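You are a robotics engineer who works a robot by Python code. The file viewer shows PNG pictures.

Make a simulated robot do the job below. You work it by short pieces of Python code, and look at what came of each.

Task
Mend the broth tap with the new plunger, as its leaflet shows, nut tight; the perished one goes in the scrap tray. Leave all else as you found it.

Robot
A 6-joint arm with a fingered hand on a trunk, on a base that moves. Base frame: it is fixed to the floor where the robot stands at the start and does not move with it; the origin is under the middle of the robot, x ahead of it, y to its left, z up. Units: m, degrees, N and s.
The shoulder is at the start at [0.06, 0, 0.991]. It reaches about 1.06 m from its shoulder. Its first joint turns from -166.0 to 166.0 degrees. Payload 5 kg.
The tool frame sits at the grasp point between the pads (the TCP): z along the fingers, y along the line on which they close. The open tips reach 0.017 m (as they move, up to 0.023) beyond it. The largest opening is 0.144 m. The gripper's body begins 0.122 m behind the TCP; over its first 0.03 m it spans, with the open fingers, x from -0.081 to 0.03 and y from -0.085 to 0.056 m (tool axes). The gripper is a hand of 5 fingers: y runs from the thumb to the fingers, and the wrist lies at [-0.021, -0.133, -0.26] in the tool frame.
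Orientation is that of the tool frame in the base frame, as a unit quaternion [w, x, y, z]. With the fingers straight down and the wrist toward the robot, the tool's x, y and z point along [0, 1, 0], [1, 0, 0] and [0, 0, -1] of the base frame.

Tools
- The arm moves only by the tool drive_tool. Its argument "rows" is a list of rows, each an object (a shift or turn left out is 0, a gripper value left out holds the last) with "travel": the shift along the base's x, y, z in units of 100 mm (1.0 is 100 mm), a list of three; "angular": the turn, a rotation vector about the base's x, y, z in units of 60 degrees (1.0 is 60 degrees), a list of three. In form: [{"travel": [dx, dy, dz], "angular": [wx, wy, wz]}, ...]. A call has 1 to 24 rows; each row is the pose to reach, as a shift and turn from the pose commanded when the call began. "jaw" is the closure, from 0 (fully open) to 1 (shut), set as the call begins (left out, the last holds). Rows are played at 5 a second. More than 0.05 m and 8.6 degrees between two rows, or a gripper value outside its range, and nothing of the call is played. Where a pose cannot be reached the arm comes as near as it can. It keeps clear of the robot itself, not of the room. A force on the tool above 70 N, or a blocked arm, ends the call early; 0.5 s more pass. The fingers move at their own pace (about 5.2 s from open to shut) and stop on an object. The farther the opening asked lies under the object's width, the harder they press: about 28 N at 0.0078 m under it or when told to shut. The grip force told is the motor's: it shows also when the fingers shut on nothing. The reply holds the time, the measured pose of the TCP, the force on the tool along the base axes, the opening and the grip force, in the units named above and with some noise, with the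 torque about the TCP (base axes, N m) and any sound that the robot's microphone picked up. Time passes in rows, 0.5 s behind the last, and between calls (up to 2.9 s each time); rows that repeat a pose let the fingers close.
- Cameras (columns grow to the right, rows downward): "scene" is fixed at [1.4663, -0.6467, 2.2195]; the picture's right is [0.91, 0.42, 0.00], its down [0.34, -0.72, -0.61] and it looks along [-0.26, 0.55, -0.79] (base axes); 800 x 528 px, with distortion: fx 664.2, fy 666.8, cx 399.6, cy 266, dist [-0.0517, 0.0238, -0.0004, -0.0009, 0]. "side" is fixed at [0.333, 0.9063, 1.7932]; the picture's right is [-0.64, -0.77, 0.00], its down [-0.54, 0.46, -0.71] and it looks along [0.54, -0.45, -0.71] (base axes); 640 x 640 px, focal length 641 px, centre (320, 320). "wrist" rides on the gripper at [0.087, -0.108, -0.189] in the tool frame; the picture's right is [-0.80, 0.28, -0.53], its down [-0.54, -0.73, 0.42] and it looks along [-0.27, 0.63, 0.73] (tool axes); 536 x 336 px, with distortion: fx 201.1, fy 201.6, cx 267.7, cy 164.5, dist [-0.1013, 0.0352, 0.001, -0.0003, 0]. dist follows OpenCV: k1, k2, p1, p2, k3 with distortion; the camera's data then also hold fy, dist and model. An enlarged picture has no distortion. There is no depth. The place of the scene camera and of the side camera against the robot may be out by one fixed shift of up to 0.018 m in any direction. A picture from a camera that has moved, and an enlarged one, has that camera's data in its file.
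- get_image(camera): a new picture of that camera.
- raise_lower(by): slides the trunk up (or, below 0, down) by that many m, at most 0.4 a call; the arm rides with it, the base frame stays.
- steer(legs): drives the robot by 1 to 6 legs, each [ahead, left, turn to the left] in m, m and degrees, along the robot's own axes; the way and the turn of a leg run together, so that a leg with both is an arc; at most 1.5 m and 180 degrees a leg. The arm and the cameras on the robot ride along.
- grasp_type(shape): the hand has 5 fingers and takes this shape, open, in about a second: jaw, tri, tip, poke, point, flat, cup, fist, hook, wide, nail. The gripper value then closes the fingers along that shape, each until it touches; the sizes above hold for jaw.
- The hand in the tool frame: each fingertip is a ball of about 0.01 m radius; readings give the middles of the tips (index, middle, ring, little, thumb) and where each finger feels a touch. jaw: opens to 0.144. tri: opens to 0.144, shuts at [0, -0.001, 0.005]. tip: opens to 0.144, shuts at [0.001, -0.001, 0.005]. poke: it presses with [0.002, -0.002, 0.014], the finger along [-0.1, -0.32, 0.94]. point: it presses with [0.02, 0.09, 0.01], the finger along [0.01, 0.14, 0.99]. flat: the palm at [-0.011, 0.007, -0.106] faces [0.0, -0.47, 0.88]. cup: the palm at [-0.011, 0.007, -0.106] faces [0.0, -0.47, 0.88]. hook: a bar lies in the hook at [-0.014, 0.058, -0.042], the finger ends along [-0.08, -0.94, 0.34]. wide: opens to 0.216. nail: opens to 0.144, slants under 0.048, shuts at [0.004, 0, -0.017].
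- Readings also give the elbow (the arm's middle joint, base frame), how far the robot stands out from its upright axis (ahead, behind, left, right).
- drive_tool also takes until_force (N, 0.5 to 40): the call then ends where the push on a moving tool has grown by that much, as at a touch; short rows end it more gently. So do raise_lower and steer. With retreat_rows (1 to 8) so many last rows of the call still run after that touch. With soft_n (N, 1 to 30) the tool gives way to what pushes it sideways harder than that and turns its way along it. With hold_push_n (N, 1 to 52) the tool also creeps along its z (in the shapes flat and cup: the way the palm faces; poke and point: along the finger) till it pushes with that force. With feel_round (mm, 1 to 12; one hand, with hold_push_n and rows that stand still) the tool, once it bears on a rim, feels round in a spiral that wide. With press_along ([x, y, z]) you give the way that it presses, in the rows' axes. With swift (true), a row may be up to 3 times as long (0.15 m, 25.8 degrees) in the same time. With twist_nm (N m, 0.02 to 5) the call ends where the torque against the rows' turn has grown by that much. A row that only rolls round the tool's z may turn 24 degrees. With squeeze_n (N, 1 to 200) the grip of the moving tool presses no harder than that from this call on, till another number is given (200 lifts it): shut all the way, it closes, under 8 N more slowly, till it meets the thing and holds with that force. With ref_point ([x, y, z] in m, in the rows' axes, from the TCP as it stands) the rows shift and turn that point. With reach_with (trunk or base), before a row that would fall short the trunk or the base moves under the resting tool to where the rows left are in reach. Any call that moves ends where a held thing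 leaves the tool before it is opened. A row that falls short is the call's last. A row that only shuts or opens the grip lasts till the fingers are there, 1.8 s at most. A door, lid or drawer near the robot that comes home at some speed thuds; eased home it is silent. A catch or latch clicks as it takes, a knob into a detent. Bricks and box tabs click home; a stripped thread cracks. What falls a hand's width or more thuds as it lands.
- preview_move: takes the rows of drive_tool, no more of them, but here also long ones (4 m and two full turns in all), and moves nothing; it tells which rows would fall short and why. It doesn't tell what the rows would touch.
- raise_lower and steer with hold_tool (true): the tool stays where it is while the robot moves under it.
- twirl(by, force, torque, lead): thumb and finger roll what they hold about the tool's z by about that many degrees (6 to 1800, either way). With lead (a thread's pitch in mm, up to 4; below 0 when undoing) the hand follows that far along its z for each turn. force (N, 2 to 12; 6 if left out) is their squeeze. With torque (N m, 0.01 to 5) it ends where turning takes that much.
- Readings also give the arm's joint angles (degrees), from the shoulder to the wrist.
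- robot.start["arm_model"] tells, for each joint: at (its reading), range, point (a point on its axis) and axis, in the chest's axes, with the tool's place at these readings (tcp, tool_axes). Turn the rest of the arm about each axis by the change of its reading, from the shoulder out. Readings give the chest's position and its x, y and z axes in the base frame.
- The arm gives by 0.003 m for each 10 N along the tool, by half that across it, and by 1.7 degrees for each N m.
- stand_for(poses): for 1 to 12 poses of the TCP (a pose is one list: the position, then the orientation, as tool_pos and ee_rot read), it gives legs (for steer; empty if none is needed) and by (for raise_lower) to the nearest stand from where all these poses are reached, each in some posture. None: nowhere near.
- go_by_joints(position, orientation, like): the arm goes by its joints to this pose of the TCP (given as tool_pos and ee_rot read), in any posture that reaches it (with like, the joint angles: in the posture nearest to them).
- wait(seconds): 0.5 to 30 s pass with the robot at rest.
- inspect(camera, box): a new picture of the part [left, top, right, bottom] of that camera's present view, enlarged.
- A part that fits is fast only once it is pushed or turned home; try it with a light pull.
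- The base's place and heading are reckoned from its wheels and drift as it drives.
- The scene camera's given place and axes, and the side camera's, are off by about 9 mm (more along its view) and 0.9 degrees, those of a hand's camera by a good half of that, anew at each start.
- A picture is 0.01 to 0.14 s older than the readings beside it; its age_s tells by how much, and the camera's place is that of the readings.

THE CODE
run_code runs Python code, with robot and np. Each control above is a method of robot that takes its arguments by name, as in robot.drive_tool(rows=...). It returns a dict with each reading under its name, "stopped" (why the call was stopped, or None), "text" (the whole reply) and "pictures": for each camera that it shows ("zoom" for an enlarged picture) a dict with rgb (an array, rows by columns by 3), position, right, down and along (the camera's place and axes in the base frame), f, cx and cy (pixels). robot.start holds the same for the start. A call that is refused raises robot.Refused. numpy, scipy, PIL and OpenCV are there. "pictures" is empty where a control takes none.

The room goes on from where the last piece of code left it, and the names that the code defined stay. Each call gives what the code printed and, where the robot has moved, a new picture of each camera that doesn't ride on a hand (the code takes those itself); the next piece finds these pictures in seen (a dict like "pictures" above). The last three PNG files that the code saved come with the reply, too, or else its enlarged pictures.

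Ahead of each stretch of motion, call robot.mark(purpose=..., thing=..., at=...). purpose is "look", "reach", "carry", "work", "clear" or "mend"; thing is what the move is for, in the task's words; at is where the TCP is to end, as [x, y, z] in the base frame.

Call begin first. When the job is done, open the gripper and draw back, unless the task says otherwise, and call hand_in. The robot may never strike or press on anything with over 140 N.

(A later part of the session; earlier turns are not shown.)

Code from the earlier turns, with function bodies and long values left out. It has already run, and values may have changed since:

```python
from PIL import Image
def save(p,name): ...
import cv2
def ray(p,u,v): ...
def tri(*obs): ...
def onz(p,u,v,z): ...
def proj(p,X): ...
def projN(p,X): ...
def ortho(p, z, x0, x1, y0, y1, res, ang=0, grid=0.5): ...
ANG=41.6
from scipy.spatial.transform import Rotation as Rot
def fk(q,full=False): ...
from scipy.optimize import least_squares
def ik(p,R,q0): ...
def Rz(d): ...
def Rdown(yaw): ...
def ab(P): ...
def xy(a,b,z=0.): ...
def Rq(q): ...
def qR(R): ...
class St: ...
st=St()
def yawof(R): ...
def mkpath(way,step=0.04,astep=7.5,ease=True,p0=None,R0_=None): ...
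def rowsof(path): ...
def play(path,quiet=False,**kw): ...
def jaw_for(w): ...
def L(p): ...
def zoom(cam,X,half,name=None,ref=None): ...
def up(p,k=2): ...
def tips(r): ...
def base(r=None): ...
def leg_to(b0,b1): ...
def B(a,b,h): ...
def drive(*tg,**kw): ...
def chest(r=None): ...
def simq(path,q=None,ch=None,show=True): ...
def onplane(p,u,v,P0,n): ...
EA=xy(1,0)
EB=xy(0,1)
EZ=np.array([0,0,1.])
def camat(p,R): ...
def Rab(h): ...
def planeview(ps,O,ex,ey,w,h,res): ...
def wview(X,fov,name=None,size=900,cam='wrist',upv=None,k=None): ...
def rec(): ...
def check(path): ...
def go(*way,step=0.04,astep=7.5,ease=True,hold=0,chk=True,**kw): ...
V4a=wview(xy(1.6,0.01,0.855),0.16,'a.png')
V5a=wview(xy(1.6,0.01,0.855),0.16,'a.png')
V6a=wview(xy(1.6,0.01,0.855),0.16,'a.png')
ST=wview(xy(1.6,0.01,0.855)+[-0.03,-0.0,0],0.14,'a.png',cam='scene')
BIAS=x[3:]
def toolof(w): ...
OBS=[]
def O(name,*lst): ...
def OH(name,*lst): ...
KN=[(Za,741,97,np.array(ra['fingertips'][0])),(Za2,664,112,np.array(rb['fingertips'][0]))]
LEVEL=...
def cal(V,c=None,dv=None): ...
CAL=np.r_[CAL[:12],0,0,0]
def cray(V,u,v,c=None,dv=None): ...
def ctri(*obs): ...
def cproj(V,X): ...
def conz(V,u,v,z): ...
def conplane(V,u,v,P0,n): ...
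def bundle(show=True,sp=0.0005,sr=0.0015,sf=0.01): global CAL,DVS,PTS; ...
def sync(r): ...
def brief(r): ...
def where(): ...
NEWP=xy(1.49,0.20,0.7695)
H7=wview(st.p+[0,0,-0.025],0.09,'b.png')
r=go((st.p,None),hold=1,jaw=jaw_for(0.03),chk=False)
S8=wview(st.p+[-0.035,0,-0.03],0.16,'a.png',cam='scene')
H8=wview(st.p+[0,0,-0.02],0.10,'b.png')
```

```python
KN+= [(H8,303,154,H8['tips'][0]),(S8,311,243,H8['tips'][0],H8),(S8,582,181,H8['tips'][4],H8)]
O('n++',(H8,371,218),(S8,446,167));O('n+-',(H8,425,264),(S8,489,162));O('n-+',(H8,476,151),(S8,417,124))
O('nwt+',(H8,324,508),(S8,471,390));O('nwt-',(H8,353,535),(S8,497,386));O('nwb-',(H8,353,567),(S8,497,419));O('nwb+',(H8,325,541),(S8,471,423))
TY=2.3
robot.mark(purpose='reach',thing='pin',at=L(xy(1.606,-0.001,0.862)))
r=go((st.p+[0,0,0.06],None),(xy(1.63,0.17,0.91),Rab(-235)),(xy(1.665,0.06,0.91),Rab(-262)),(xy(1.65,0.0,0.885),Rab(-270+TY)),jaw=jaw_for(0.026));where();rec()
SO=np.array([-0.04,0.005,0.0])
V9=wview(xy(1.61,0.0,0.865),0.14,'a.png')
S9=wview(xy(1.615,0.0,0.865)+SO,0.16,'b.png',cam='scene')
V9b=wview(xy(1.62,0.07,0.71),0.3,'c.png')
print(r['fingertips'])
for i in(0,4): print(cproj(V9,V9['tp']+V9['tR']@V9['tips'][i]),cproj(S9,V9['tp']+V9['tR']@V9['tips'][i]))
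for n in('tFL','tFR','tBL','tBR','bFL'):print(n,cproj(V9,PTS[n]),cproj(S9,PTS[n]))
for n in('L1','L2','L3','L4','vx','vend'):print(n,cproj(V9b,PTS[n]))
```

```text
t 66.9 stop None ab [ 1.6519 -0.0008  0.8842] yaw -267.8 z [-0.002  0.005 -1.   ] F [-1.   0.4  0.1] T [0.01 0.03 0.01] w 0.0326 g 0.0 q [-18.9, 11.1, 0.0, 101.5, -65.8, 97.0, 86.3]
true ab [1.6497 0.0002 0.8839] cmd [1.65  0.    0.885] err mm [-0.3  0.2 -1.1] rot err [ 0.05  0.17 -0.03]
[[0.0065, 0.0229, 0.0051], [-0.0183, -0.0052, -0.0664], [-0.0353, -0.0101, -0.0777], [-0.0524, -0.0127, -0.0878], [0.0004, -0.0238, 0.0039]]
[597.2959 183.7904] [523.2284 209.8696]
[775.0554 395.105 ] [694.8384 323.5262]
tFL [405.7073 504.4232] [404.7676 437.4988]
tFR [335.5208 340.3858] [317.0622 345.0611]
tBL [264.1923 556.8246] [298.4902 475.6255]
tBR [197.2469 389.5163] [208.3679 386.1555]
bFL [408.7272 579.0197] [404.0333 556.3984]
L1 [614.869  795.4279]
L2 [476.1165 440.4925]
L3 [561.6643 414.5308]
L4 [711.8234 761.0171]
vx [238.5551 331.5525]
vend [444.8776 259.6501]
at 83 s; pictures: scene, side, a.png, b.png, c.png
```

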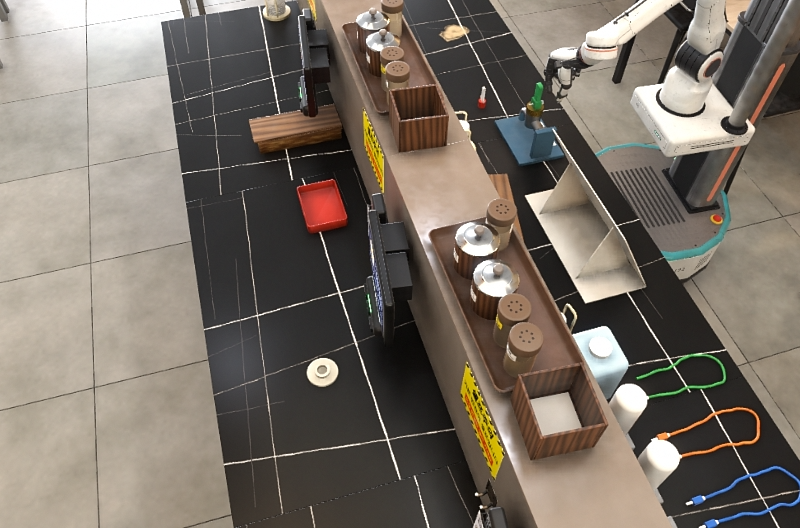

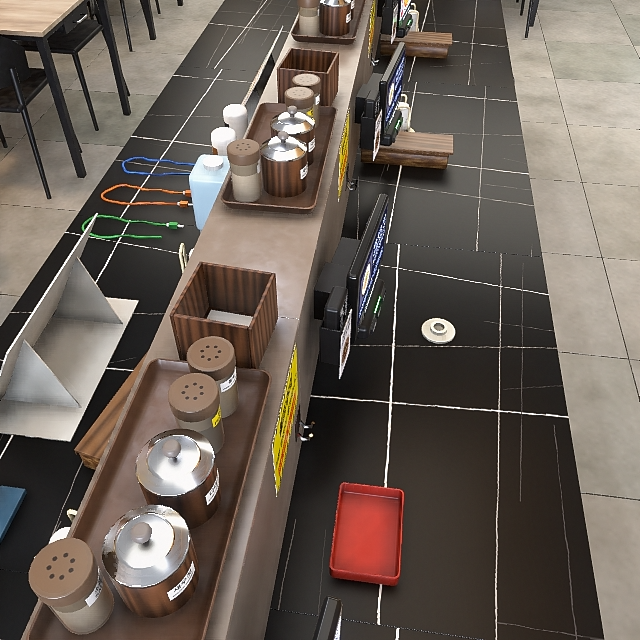

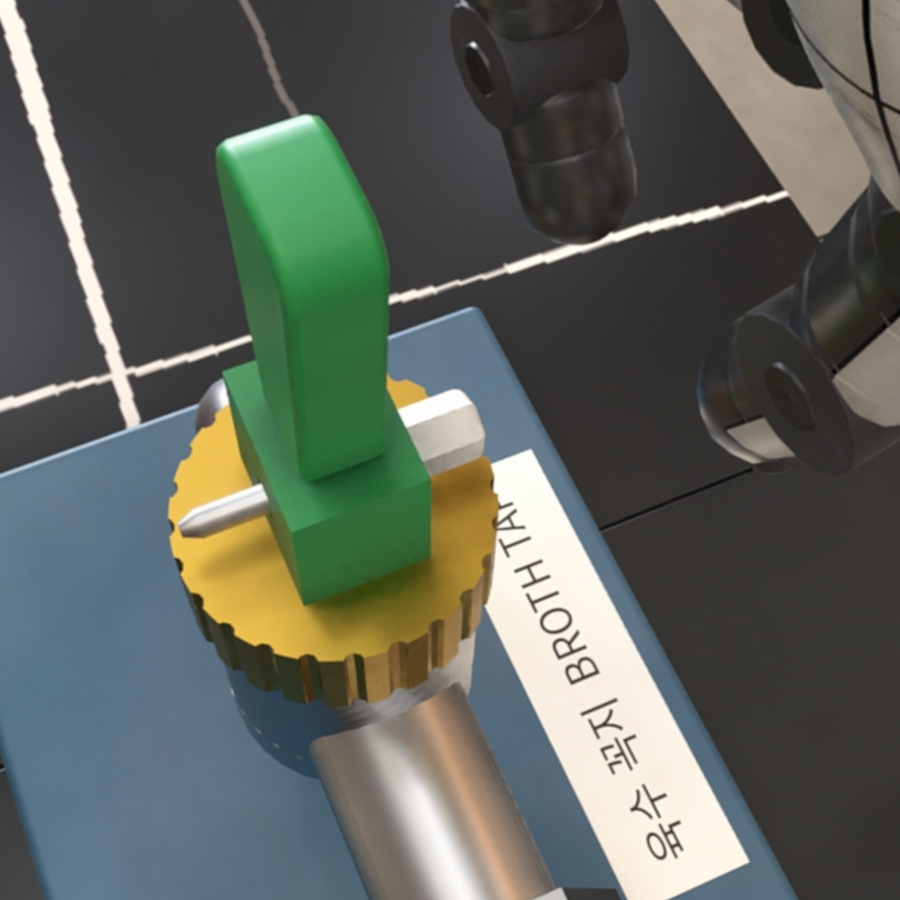

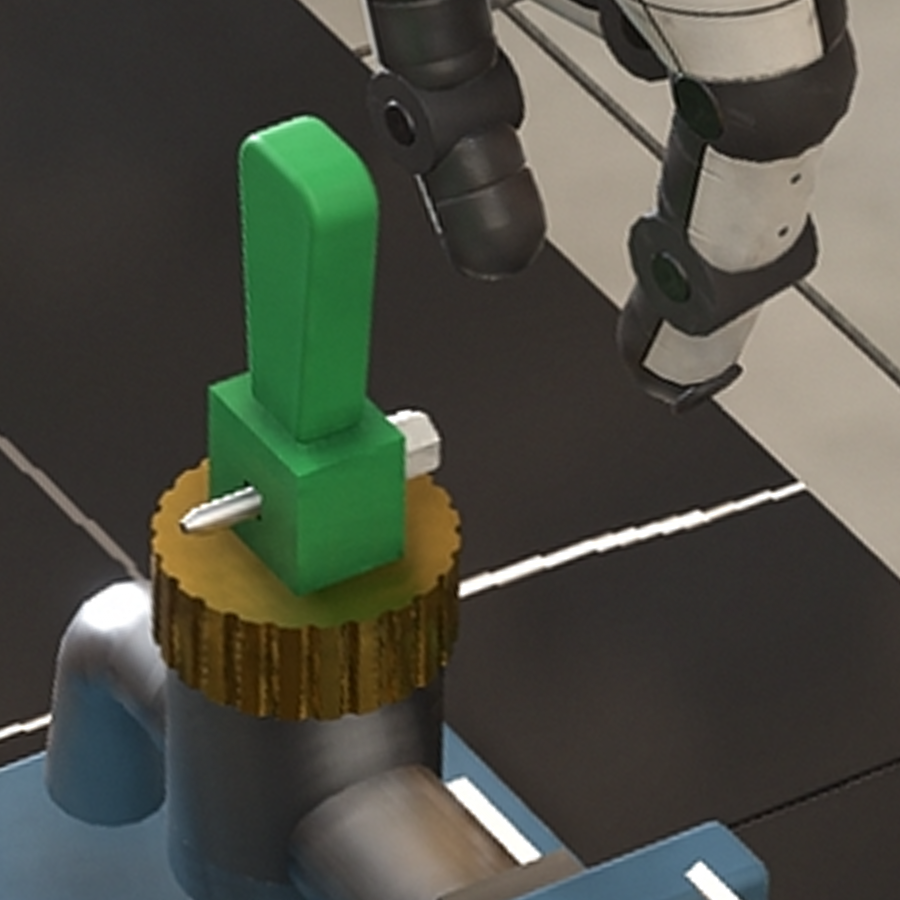

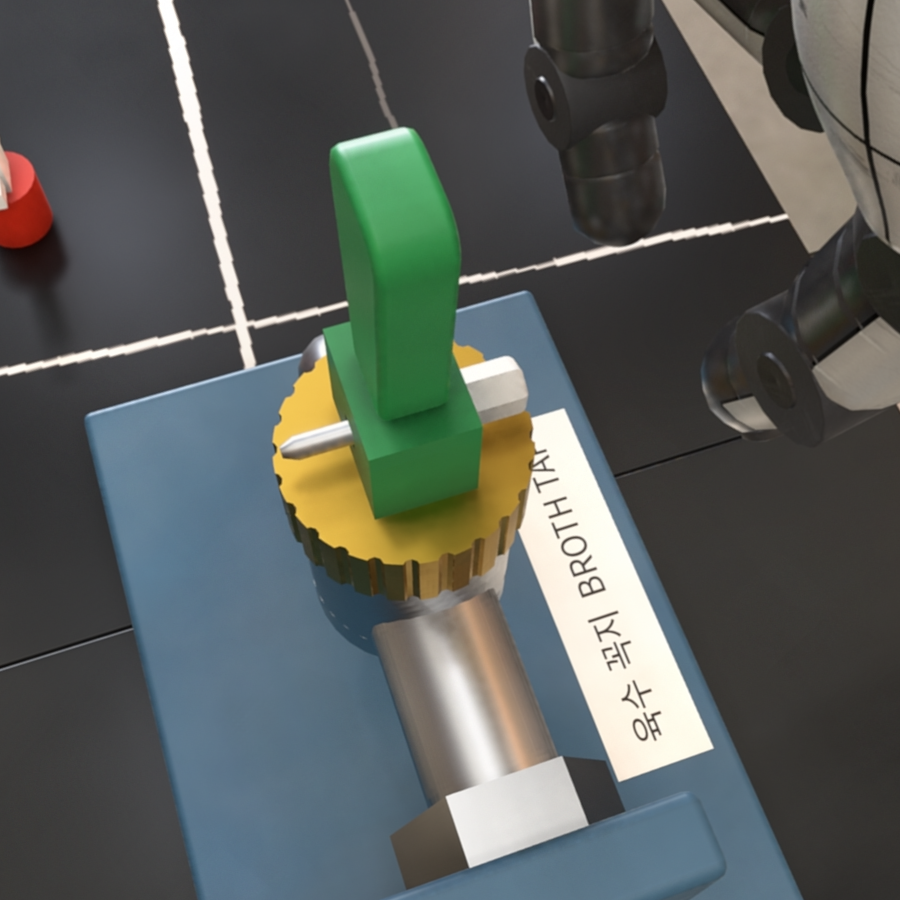

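```python
r=robot.wait(seconds=0.5);st.last=r;brief(r);print(r['fingertips']);where()
V9['tips']=np.array(r['fingertips'])
O('tFL',(V9,431,479));O('tBL',(V9,293,530));O('tBR',(V9,222,372));O('bFL',(V9,430,556));O('bBL',(V9,305,604),(ST,335,541))
O('L3',(V9,530.5,449.5),(V9b,564,409));O('L4',(V9,749,862),(V9b,713.5,747));O('L1',(V9b,618.5,781));O('vx',(V9b,242,327))
O('hex2',(V9b,445,797));O('hex3',(V9b,561,756));O('ptip',(V9,181,528),(ST,203,461))
O('phead',(V4a,427,439),(V5a,416,447),(V6a,412,416))
O('nutc',(V4a,446,381),(V5a,435,402),(V6a,502,390),(ST,344,470))
print(V9['tp'],V9b['tp'])
KN+=[(V9,578,185,V9['tips'][0]),(S9,494,228,V9['tips'][0],V9),(S9,672,345,V9['tips'][4],V9)]
bundle()
```

```text
t 85.4 stop None ab [ 1.652  -0.0007  0.8839] yaw -267.8 z [-0.003 -0.003 -1.   ] F [ 0.1 -0.6  0.1] T [-0.02  0.01 -0.02] w 0.0348 g 0.0 q [-18.6, 10.9, 0.0, 101.6, -65.2, 96.5, 86.3]
    {'mean force': [-0.22, 0.1, -0.14]}
[[0.0101, 0.0231, 0.0059], [-0.0211, -0.0054, -0.0668], [-0.0379, -0.0095, -0.0779], [-0.0532, -0.0119, -0.0877], [0.0004, -0.0238, 0.0039]]
true ab [1.65   0.0002 0.8835] cmd [1.65  0.    0.885] err mm [ 0.   0.2 -1.5] rot err [-0.27  0.13  0.16]
[1.2338 1.0957 0.8835] [1.2337 1.0956 0.8835]
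rms 0.6164359384062379 cal [ 0.0103 -0.0071 -0.0032  0.0107 -0.0095  0.0128  0.0454 -0.0199  0.0009
 -0.0139 -0.0116  0.0341 -0.0035  0.0005  0.    ] sd [0.0007 0.0011 0.0013 0.0027 0.0016 0.0029 0.0006 0.002  0.0017 0.0027
 0.0017 0.0019 0.0051 0.0021 1.    ]
[[ 0.0004 -0.0009  0.0005  0.0019 -0.0001 -0.0004]
 [-0.0005  0.0006 -0.0002 -0.0008 -0.0007  0.0002]
 [ 0.0001  0.0002  0.0001 -0.0003 -0.0007 -0.0007]
 [ 0.0004 -0.0001  0.0003  0.0002  0.0011 -0.0002]
 [-0.0004  0.0001 -0.0002 -0.0004 -0.0008  0.0003]
 [ 0.0005  0.0005  0.     -0.0002  0.0002 -0.0001]
 [-0.0005 -0.0005 -0.     -0.0003  0.0004  0.    ]
 [-0.0008  0.0007 -0.0007 -0.0002 -0.0001  0.0001]
 [-0.0002  0.     -0.0002  0.0001 -0.0002  0.0003]
 [-0.0002 -0.0001 -0.0004 -0.0003  0.0001  0.0005]]
L1 [ 1.6312 -0.0608  0.7169] [0.0005 0.0007 0.0009] [0.1, 0.0, 0.2, 0.0, 0.1, 0.2]
L2 [1.627  0.0593 0.7168] [0.0004 0.0005 0.0009] [0.0, 0.0, 0.1]
L2o [1.6332 0.0599 0.7168] [0.0013 0.0015 0.001 ] [0.1, 0.1]
L3 [1.6569 0.0604 0.7167] [0.0005 0.0005 0.0009] [0.1, 0.2, 0.1, 0.1, 0.3]
L3o [1.6626 0.0607 0.7167] [0.0013 0.0015 0.0009] [0.3, 0.3]
L4 [ 1.6614 -0.0596  0.7168] [0.0005 0.0007 0.0009] [0.1, 0.1, 0.0, 0.1, 0.0, 0.3]
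seam [1.7745 0.0422 0.6989] [0.0008 0.0006 0.0016] [0.3, 0.3, 0.2]
seamo [1.7796 0.0425 0.6989] [0.0014 0.0014 0.0016] [0.3, 0.3]
vend [1.6408 0.1431 0.6992] [0.0005 0.0005 0.0013] [0.3, 0.1, 0.3]
vendo [1.6471 0.1437 0.6992] [0.0016 0.0019 0.0013] [0.2, 0.2]
vx [1.5607 0.134  0.6992] [0.0005 0.0005 0.0013] [0.2, 0.2, 0.1, 0.2]
lf1 [ 1.6719 -0.2445  0.7168] [0.0014 0.0015 0.0033] [0.1, 0.1]
lf2 [ 1.6774 -0.2283  0.7029] [0.0014 0.0014 0.0034] [0.1, 0.1]
tFL [ 1.598  -0.0168  0.8738] [0.0004 0.0005 0.0006] [0.1, 0.2, 0.2, 0.2, 0.0]
tFR [1.5974 0.0132 0.8744] [0.0005 0.0007 0.001 ] [0.2, 0.3, 0.1]
tBR [1.5747 0.0125 0.874 ] [0.0003 0.0005 0.0006] [0.1, 0.3, 0.3, 0.1, 0.2]
bFR [1.5966 0.013  0.8473] [0.0005 0.0007 0.0011] [0.1, 0.1, 0.0]
bFL [ 1.5978 -0.0169  0.8472] [0.0004 0.0005 0.0007] [0.1, 0.1, 0.3, 0.1]
tBL [ 1.5761 -0.0176  0.8743] [0.0004 0.0006 0.0007] [0.3, 0.4, 0.2, 0.0]
hex1 [ 1.5763 -0.0846  0.8152] [0.0005 0.001  0.0011] [0.1, 0.1, 0.1]
hex2 [ 1.5754 -0.0689  0.8151] [0.0004 0.0007 0.0008] [0.1, 0.2, 0.2, 0.1]
hex3 [ 1.6015 -0.068   0.8154] [0.0004 0.0007 0.0008] [0.0, 0.2, 0.3, 0.1]
s++ [ 0.0084  0.0019 -0.0141] [0.0004 0.0003 0.0005] [0.2, 0.3, 0.3]
s+- [ 0.0063 -0.0048 -0.0126] [0.0004 0.0003 0.0005] [0.2, 0.8, 0.7]
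s-+ [-0.0061  0.0041 -0.0129] [0.0005 0.0004 0.0006] [0.1, 0.1]
wt+ [ 0.0161 -0.0023  0.0321] [0.0004 0.0003 0.0005] [0.1, 0.2, 0.3]
wt- [ 0.0152 -0.0074  0.0323] [0.0004 0.0003 0.0005] [0.2, 0.5, 0.2]
wb- [ 0.0152 -0.0077  0.0397] [0.0004 0.0003 0.0005] [0.3, 0.5, 0.3]
wb+ [ 0.016  -0.0026  0.0398] [0.0004 0.0003 0.0005] [0.4, 0.1, 0.3]
p0 [ 0.7205 -0.6276  0.7879] [0.0011 0.0025 0.0039] [0.1, 0.1]
p1 [ 0.7073 -0.6316  0.7875] [0.0009 0.0026 0.0038] [0.0, 0.0]
p2 [ 0.7044 -0.6246  0.7866] [0.0009 0.0026 0.0039] [0.3, 0.3]
p3 [ 0.7173 -0.6213  0.7859] [0.001  0.0026 0.0041] [0.4, 0.4]
p4 [ 0.7193 -0.6187  0.7371] [0.0012 0.0032 0.0063] [0.4, 0.4]
p5 [ 0.7297 -0.622   0.7465] [0.0013 0.0029 0.0058] [0.1, 0.1]
p6 [ 0.7284 -0.6174  0.7397] [0.0013 0.0031 0.0063] [0.1, 0.1]
n++ [1.4848 0.1939 0.7801] [0.0005 0.0006 0.0007] [0.2, 0.2]
n+- [1.4928 0.1938 0.7793] [0.0005 0.0006 0.0008] [0.2, 0.2]
n-+ [1.4853 0.2085 0.7793] [0.0005 0.0006 0.0008] [0.0, 0.0]
nwt+ [1.4859 0.1844 0.736 ] [0.0005 0.0006 0.0008] [0.2, 0.2]
nwt- [1.4909 0.1844 0.7355] [0.0005 0.0006 0.0008] [0.1, 0.1]
nwb- [1.4908 0.1843 0.7281] [0.0005 0.0006 0.0008] [0.0, 0.0]
nwb+ [1.4859 0.1843 0.7285] [0.0005 0.0006 0.0008] [0.2, 0.2]
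bBL [ 1.5761 -0.0175  0.8471] [0.0004 0.0008 0.001 ] [0.1, 0.1]
ptip [ 1.5611 -0.003   0.8585] [0.0005 0.0008 0.001 ] [0.2, 0.2]
phead [ 1.6109 -0.0012  0.8598] [0.0005 0.0007 0.001 ] [0.1, 0.2, 0.2]
nutc [ 1.5866 -0.0019  0.8459] [0.0003 0.0005 0.0006] [0.1, 0.3, 0.4, 0.1]
[ 1.2  0.5  1.2 -0.8  1.1  0.   0.7  0.8  2.  -0.3  0.4  0.9 -0.1  1.3
  2.7 -0.9]
at 86 s; pictures: scene, side
```

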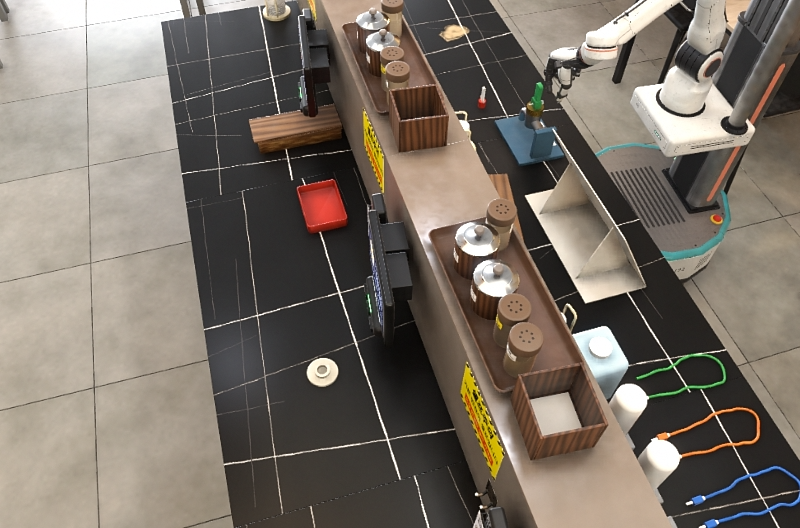

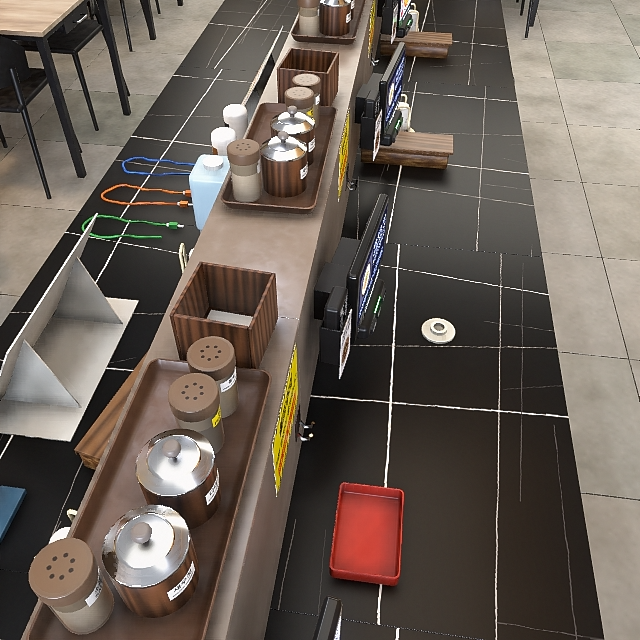

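```python
S10=wview(xy(1.66,0.02,0.93)+SO,0.24,'a.png',cam='scene')
V10=wview(xy(1.66,0.03,0.93),0.16,'b.png')
```

```text
at 94 s; pictures: a.png, b.png
```

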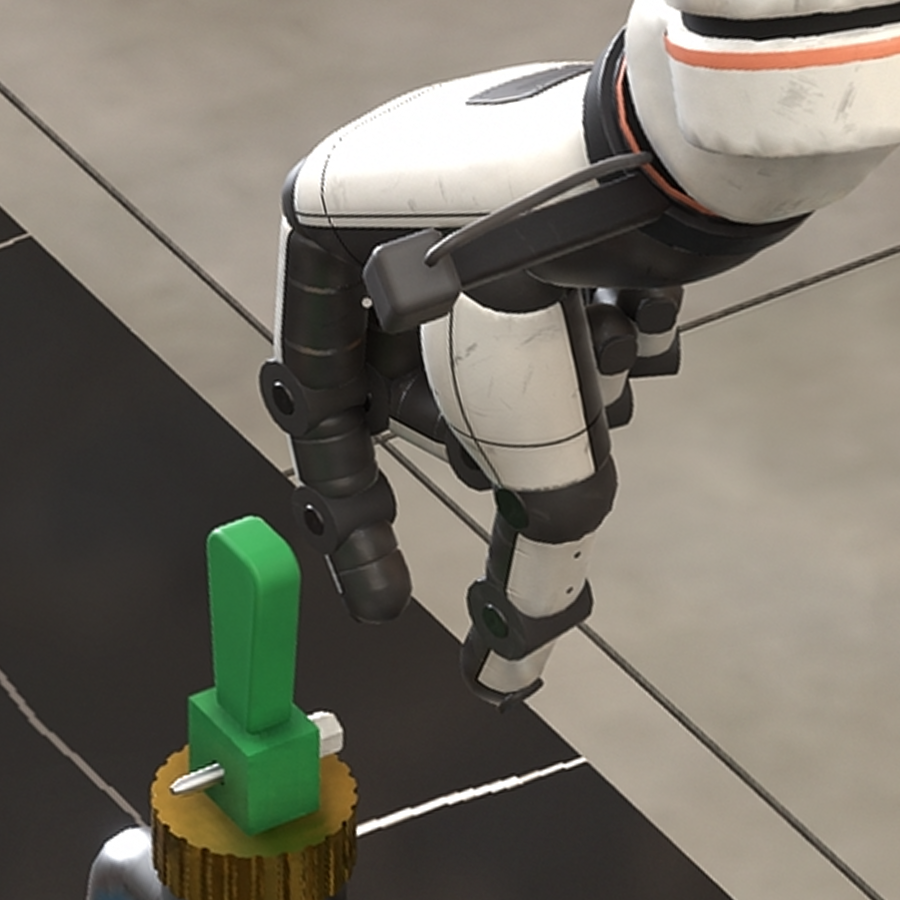

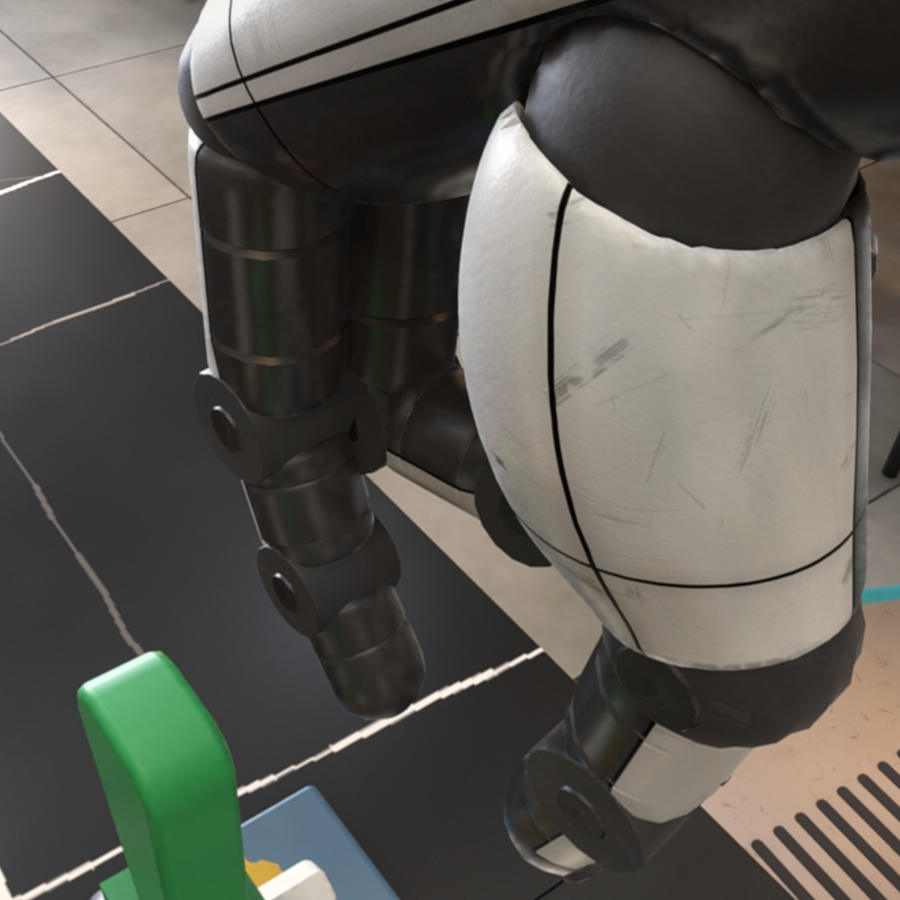

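```python
TA=Rz(TY)@EA;TB=Rz(TY)@EB
C0=xy(1.5866,-0.0020,0)
def T(a,b,z): return C0+a*TA+b*TB+z*EZ
def tab(P): return np.array([(P-C0)@TA,(P-C0)@TB,P[2]])
r=go((T(0.042,0,0.866),None),jaw=jaw_for(0.04),step=0.015,hold=1);print(r['fingertips']);where()
V11=wview(T(0.02,0,0.86),0.10,'a.png')
```

```text
t 97.2 stop None ab [ 1.6299 -0.0003  0.8648] yaw -267.8 z [-0.001 -0.002 -1.   ] F [-0.1  0.3 -0.3] T [-0.01 -0.    0.03] w 0.0481 g 0.1 q [-17.9, 15.1, 0.0, 98.9, -64.7, 94.6, 87.4]
[[0.0104, 0.0306, 0.0047], [-0.0211, -0.0054, -0.0668], [-0.0379, -0.0095, -0.0779], [-0.0532, -0.0119, -0.0877], [0.0001, -0.0306, 0.0036]]
true ab [1.6289 0.0004 0.8659] cmd [ 1.6286 -0.0003  0.866 ] err mm [ 0.4  0.7 -0.1] rot err [-0.28  0.02  0.06]
at 100 s; pictures: scene, side, a.png
```

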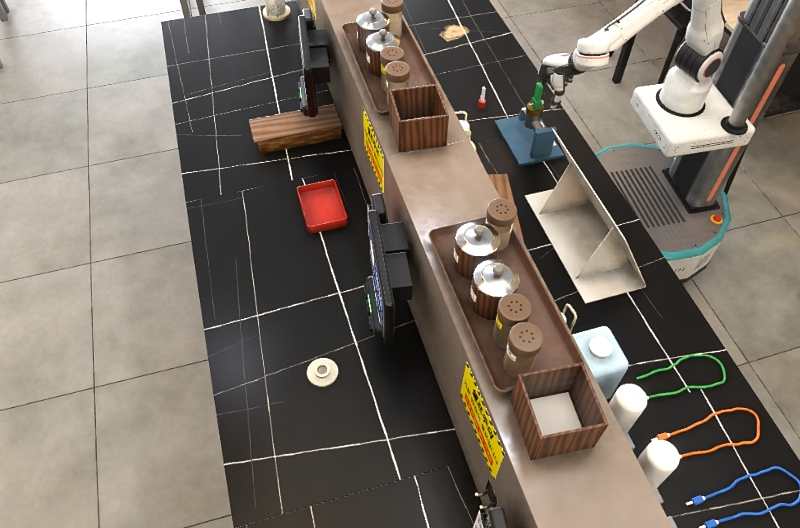

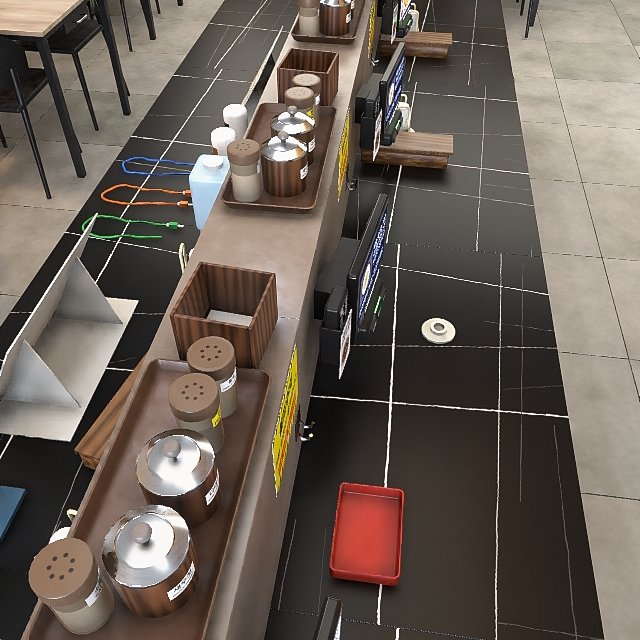

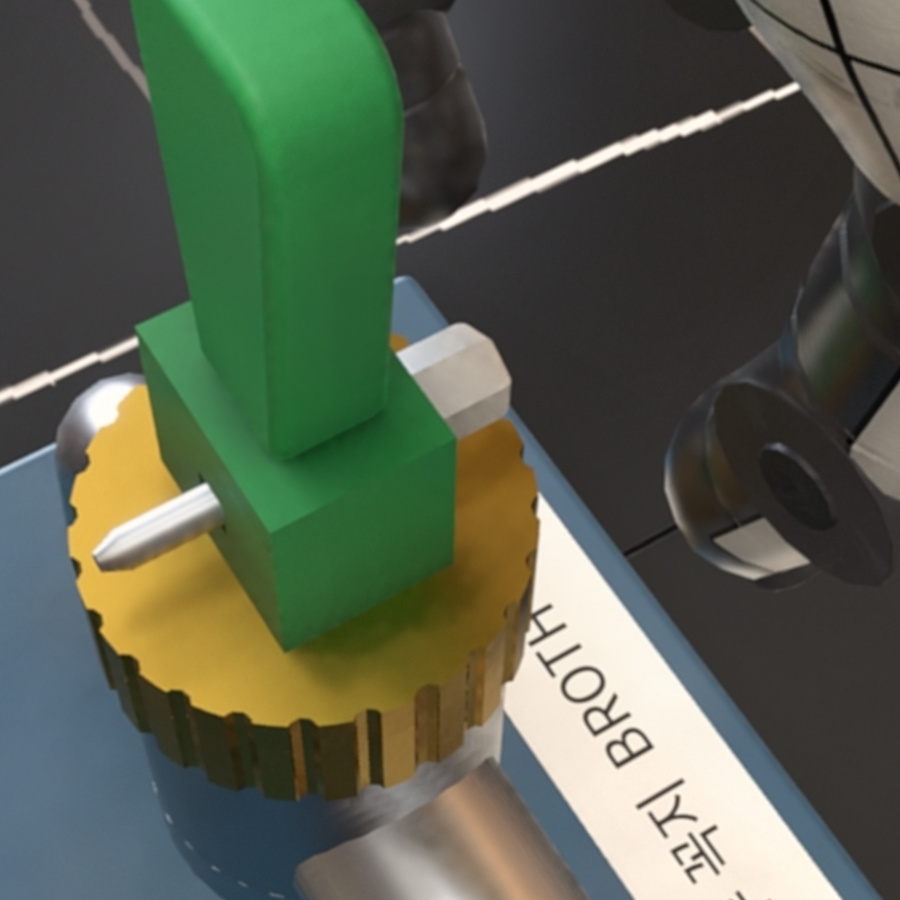

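```python
r=robot.grasp_type(shape='tip');st.last=r;brief(r);print(r['fingertips'])
r=go((T(0.030,0,0.866),None),jaw=jaw_for(0.04),step=0.0008,ease=False);print(r['fingertips']);where()
```

```text
t 103.0 stop None ab [ 1.6303 -0.0005  0.8652] yaw -267.8 z [-0.003 -0.003 -1.   ] F [ 0.4  0.  -0.7] T [-0.01 -0.01 -0.03] w 0.1044 g 0.0 q [-18.0, 14.9, 0.0, 99.1, -64.7, 94.4, 87.6]
[[0.0068, 0.0652, 0.0064], [-0.0211, -0.0054, -0.0668], [-0.0379, -0.0095, -0.0779], [-0.0532, -0.0119, -0.0877], [0.0002, -0.0649, 0.0035]]
t 111.7 stop None ab [ 1.6188 -0.0015  0.8642] yaw -267.8 z [-0.003 -0.003 -1.   ] F [-0.4  0.3 -0.3] T [0.02 0.01 0.  ] w 0.0456 g 0.1 q [-17.7, 16.7, 0.0, 96.8, -64.8, 94.8, 86.9]
[[0.0061, 0.0337, 0.0067], [-0.0209, -0.0081, -0.0715], [-0.0392, -0.0105, -0.0791], [-0.0532, -0.0119, -0.0877], [0.0001, -0.0317, 0.0045]]
true ab [ 1.6175 -0.0003  0.8644] cmd [ 1.6166 -0.0008  0.866 ] err mm [ 0.9  0.5 -1.6] rot err [-0.16  0.16 -0.01]
at 112 s; pictures: scene, side
```

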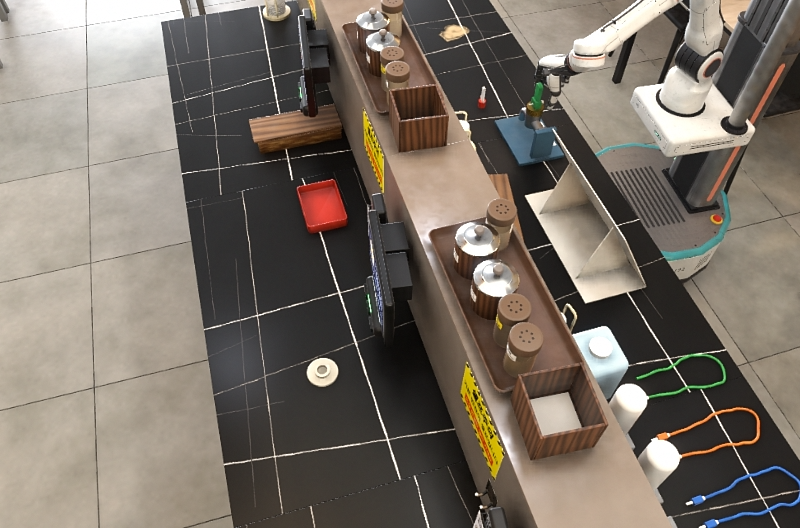

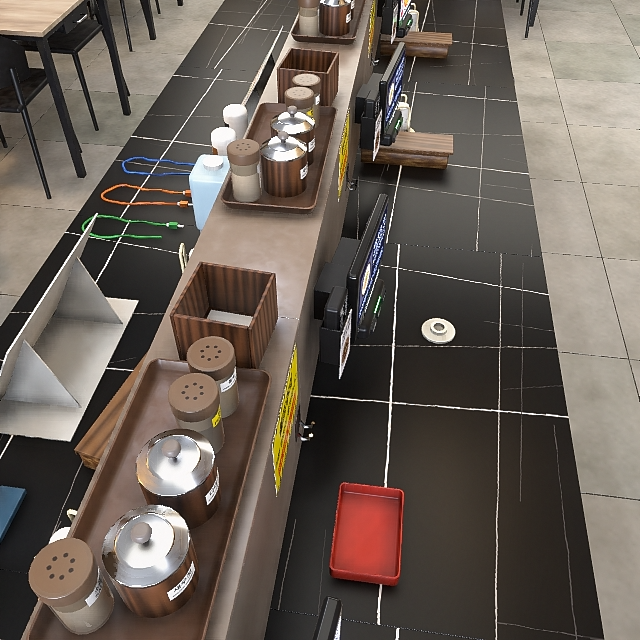

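```python
def ftab(r=None):
    r=r or st.last;w=robot.get_image(camera='wrist')['pictures']['wrist'];p,R=toolof(w)
    F=p+np.array(r['fingertips'])@R.T;print('tcp',tab(p),'index',tab(F[0]),'thumb',tab(F[4]),'tool',r['fingertips'][0],r['fingertips'][1],r['fingertips'][4]);return F
r=go((T(0.030,0,0.866),Rab(-270+TY-10)),jaw=jaw_for(0.016),astep=2.5,hold=2);F=ftab()
V12=wview(T(0.02,0,0.86),0.10,'a.png')
S12=wview(T(0.02,0,0.865)+SO,0.12,'b.png',cam='scene')
```

```text
t 113.8 stop None ab [ 1.6191 -0.0015  0.8663] yaw -277.7 z [-0.002  0.001 -1.   ] F [ 1.3 -0.9  2. ] T [-0.01  0.03 -0.04] w 0.0249 g 5.0 q [-17.4, 20.3, 0.0, 91.7, -65.9, 103.4, 89.5]
    {'mean force': [0.21, 0.36, 0.9], 'touch': [[0.0085, 0.0082, 0.007], None, None, None, [0.0062, 0.0002, 0.007]]}
tcp [0.0315 0.0003 0.8653] index [0.0269 0.0166 0.8619] thumb [ 0.0303 -0.0045  0.8655] tool [0.0073, 0.0152, 0.0034] [-0.0185, -0.0081, -0.0776] [0.0004, -0.005, -0.0002]
at 114 s; pictures: scene, side, a.png, b.png
```

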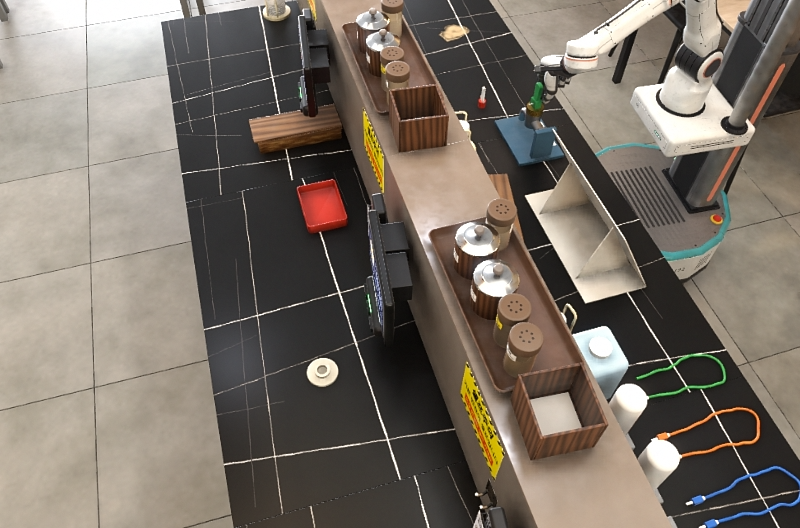

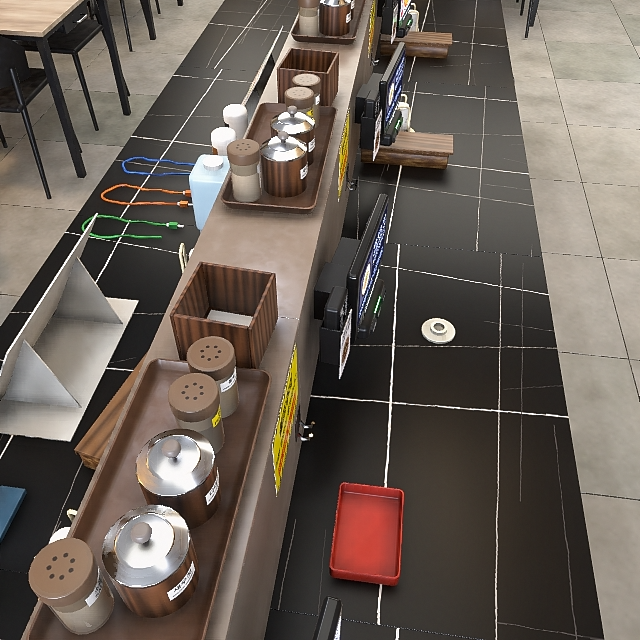

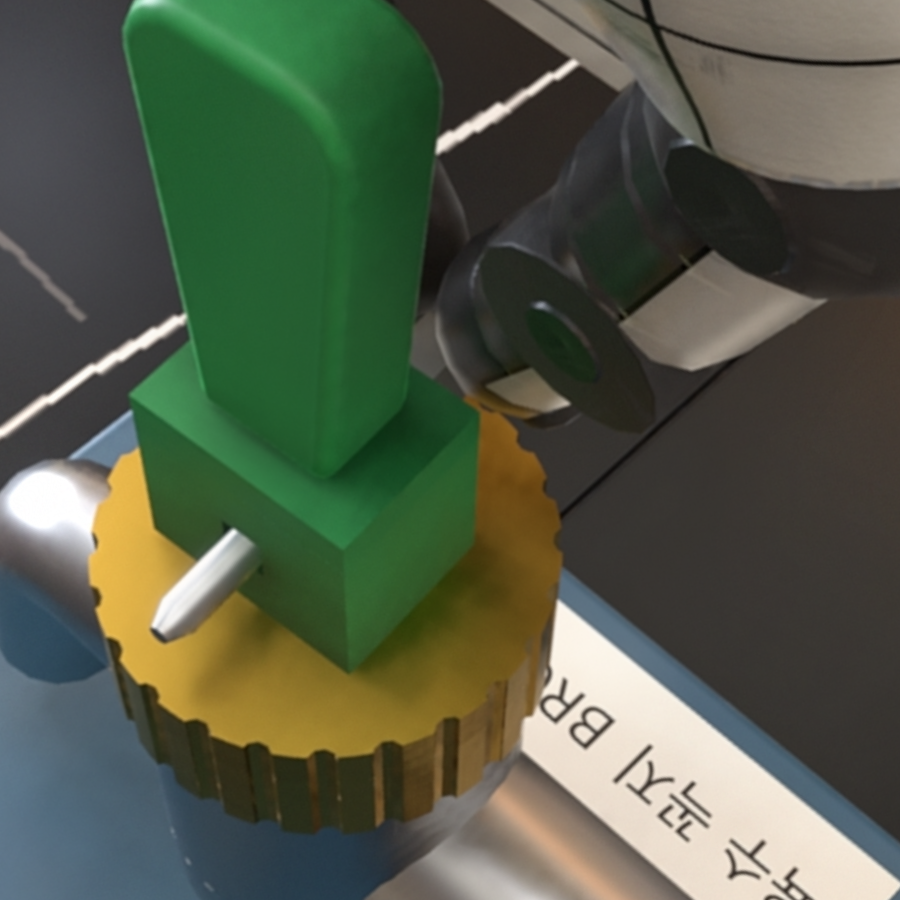

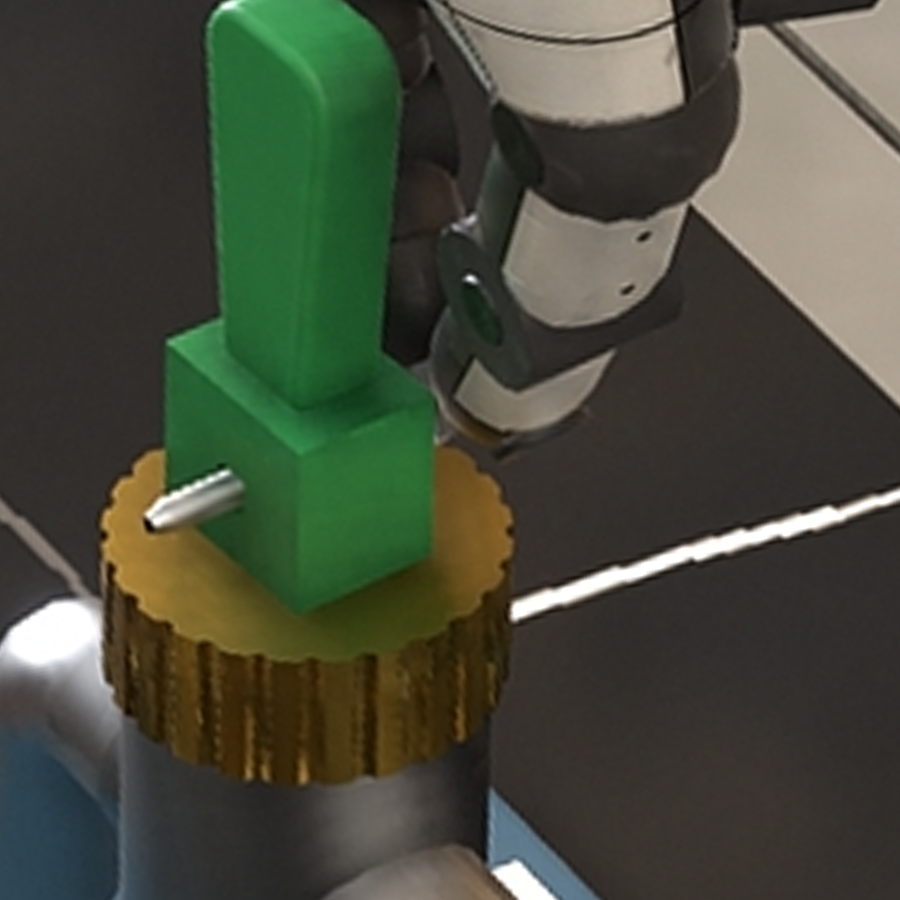

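```python
def circ(c,rad,n=48,ax=None):
    t=np.linspace(0,2*np.pi,n+1);u,v=(TA,TB) if ax is None else ax
    return [c+rad*(np.cos(a)*u+np.sin(a)*v) for a in t]
def overlay(V,lines=(),balls=(),name='a.png'):
    im=V['rgb'].copy()
    for ln in lines:
        P=np.array([cproj(V,X) for X in ln]);cv2.polylines(im,[((P-.5)*16).astype(np.int32)],False,(255,0,255),1,cv2.LINE_AA,4)
    for c,rad in balls:
        p=cproj(V,c);o,d=cray(V,*p);cv2.circle(im,tuple(int(x) for x in p),int(V['f']*rad/np.linalg.norm(c-o)),(0,255,255),1,cv2.LINE_AA);cv2.circle(im,tuple(int(x) for x in p),2,(0,255,255),-1)
    Image.fromarray(im).save(name)
def hexl(a,z=0.8598): return [T(a,0.00577*np.sin(k*np.pi/3),z+0.00577*np.cos(k*np.pi/3)) for k in range(7)]
def rect(z,ha,hb): return [T(ha,hb,z),T(ha,-hb,z),T(-ha,-hb,z),T(-ha,hb,z),T(ha,hb,z)]
MODEL=[hexl(0.0245),hexl(0.011),rect(0.8742,0.011,0.015),rect(0.8472,0.011,0.015),circ(T(0,0,0.846),0.0275),[T(-0.0255,0,0.8598),T(0.0245,0,0.8598)]]
overlay(V12,MODEL,[(F[0],0.0095),(F[4],0.01)],'a.png');overlay(S12,MODEL,[(F[0],0.0095),(F[4],0.01)],'b.png');overlay(V11,MODEL,[],'c.png')
print(st.last['text'])
```

```text
t: 113.8
tool_pos: [1.2099, 1.0738, 0.8677]
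ee_rot: [-0.001, -0.292, 0.957, 0.0]
contact_force: [1.6, 0.2, 2.0]
mean force: [0.21, 0.36, 0.9]
torque: [-0.03, 0.02, -0.04]
width: 0.0249
grip_force: 5.0
shape: tip
fingertips: [[0.0073, 0.0152, 0.0034], [-0.0185, -0.0081, -0.0776], [-0.0373, -0.0103, -0.0851], [-0.0522, -0.0097, -0.094], [0.0004, -0.005, -0.0002]]
touch: [[0.0085, 0.0082, 0.007], -, -, -, [0.0062, 0.0002, 0.007]]
joint angles: [-17.4, 20.3, 0.0, 91.7, -65.9, 103.4, 89.5]
elbow: [1.5152, 1.3089, 1.2446]
joints allow a turn about the tool's z of: [120.0, -90.0]
trunk travel left (down, up): [-0.337, 0.253]
robot x, y, heading: [1.6473, 1.4865, -139.8]
stands out: [0.716, 0.319, 0.319, 0.319]
chest position: [1.6448, 1.4839, 0.9295]
chest axes: [[-0.7623, -0.6473, -0.0009], [0.6473, -0.7623, -0.0007], [-0.0002, -0.0012, 1.0]]
at 114 s; pictures: a.png, b.png, c.png
```

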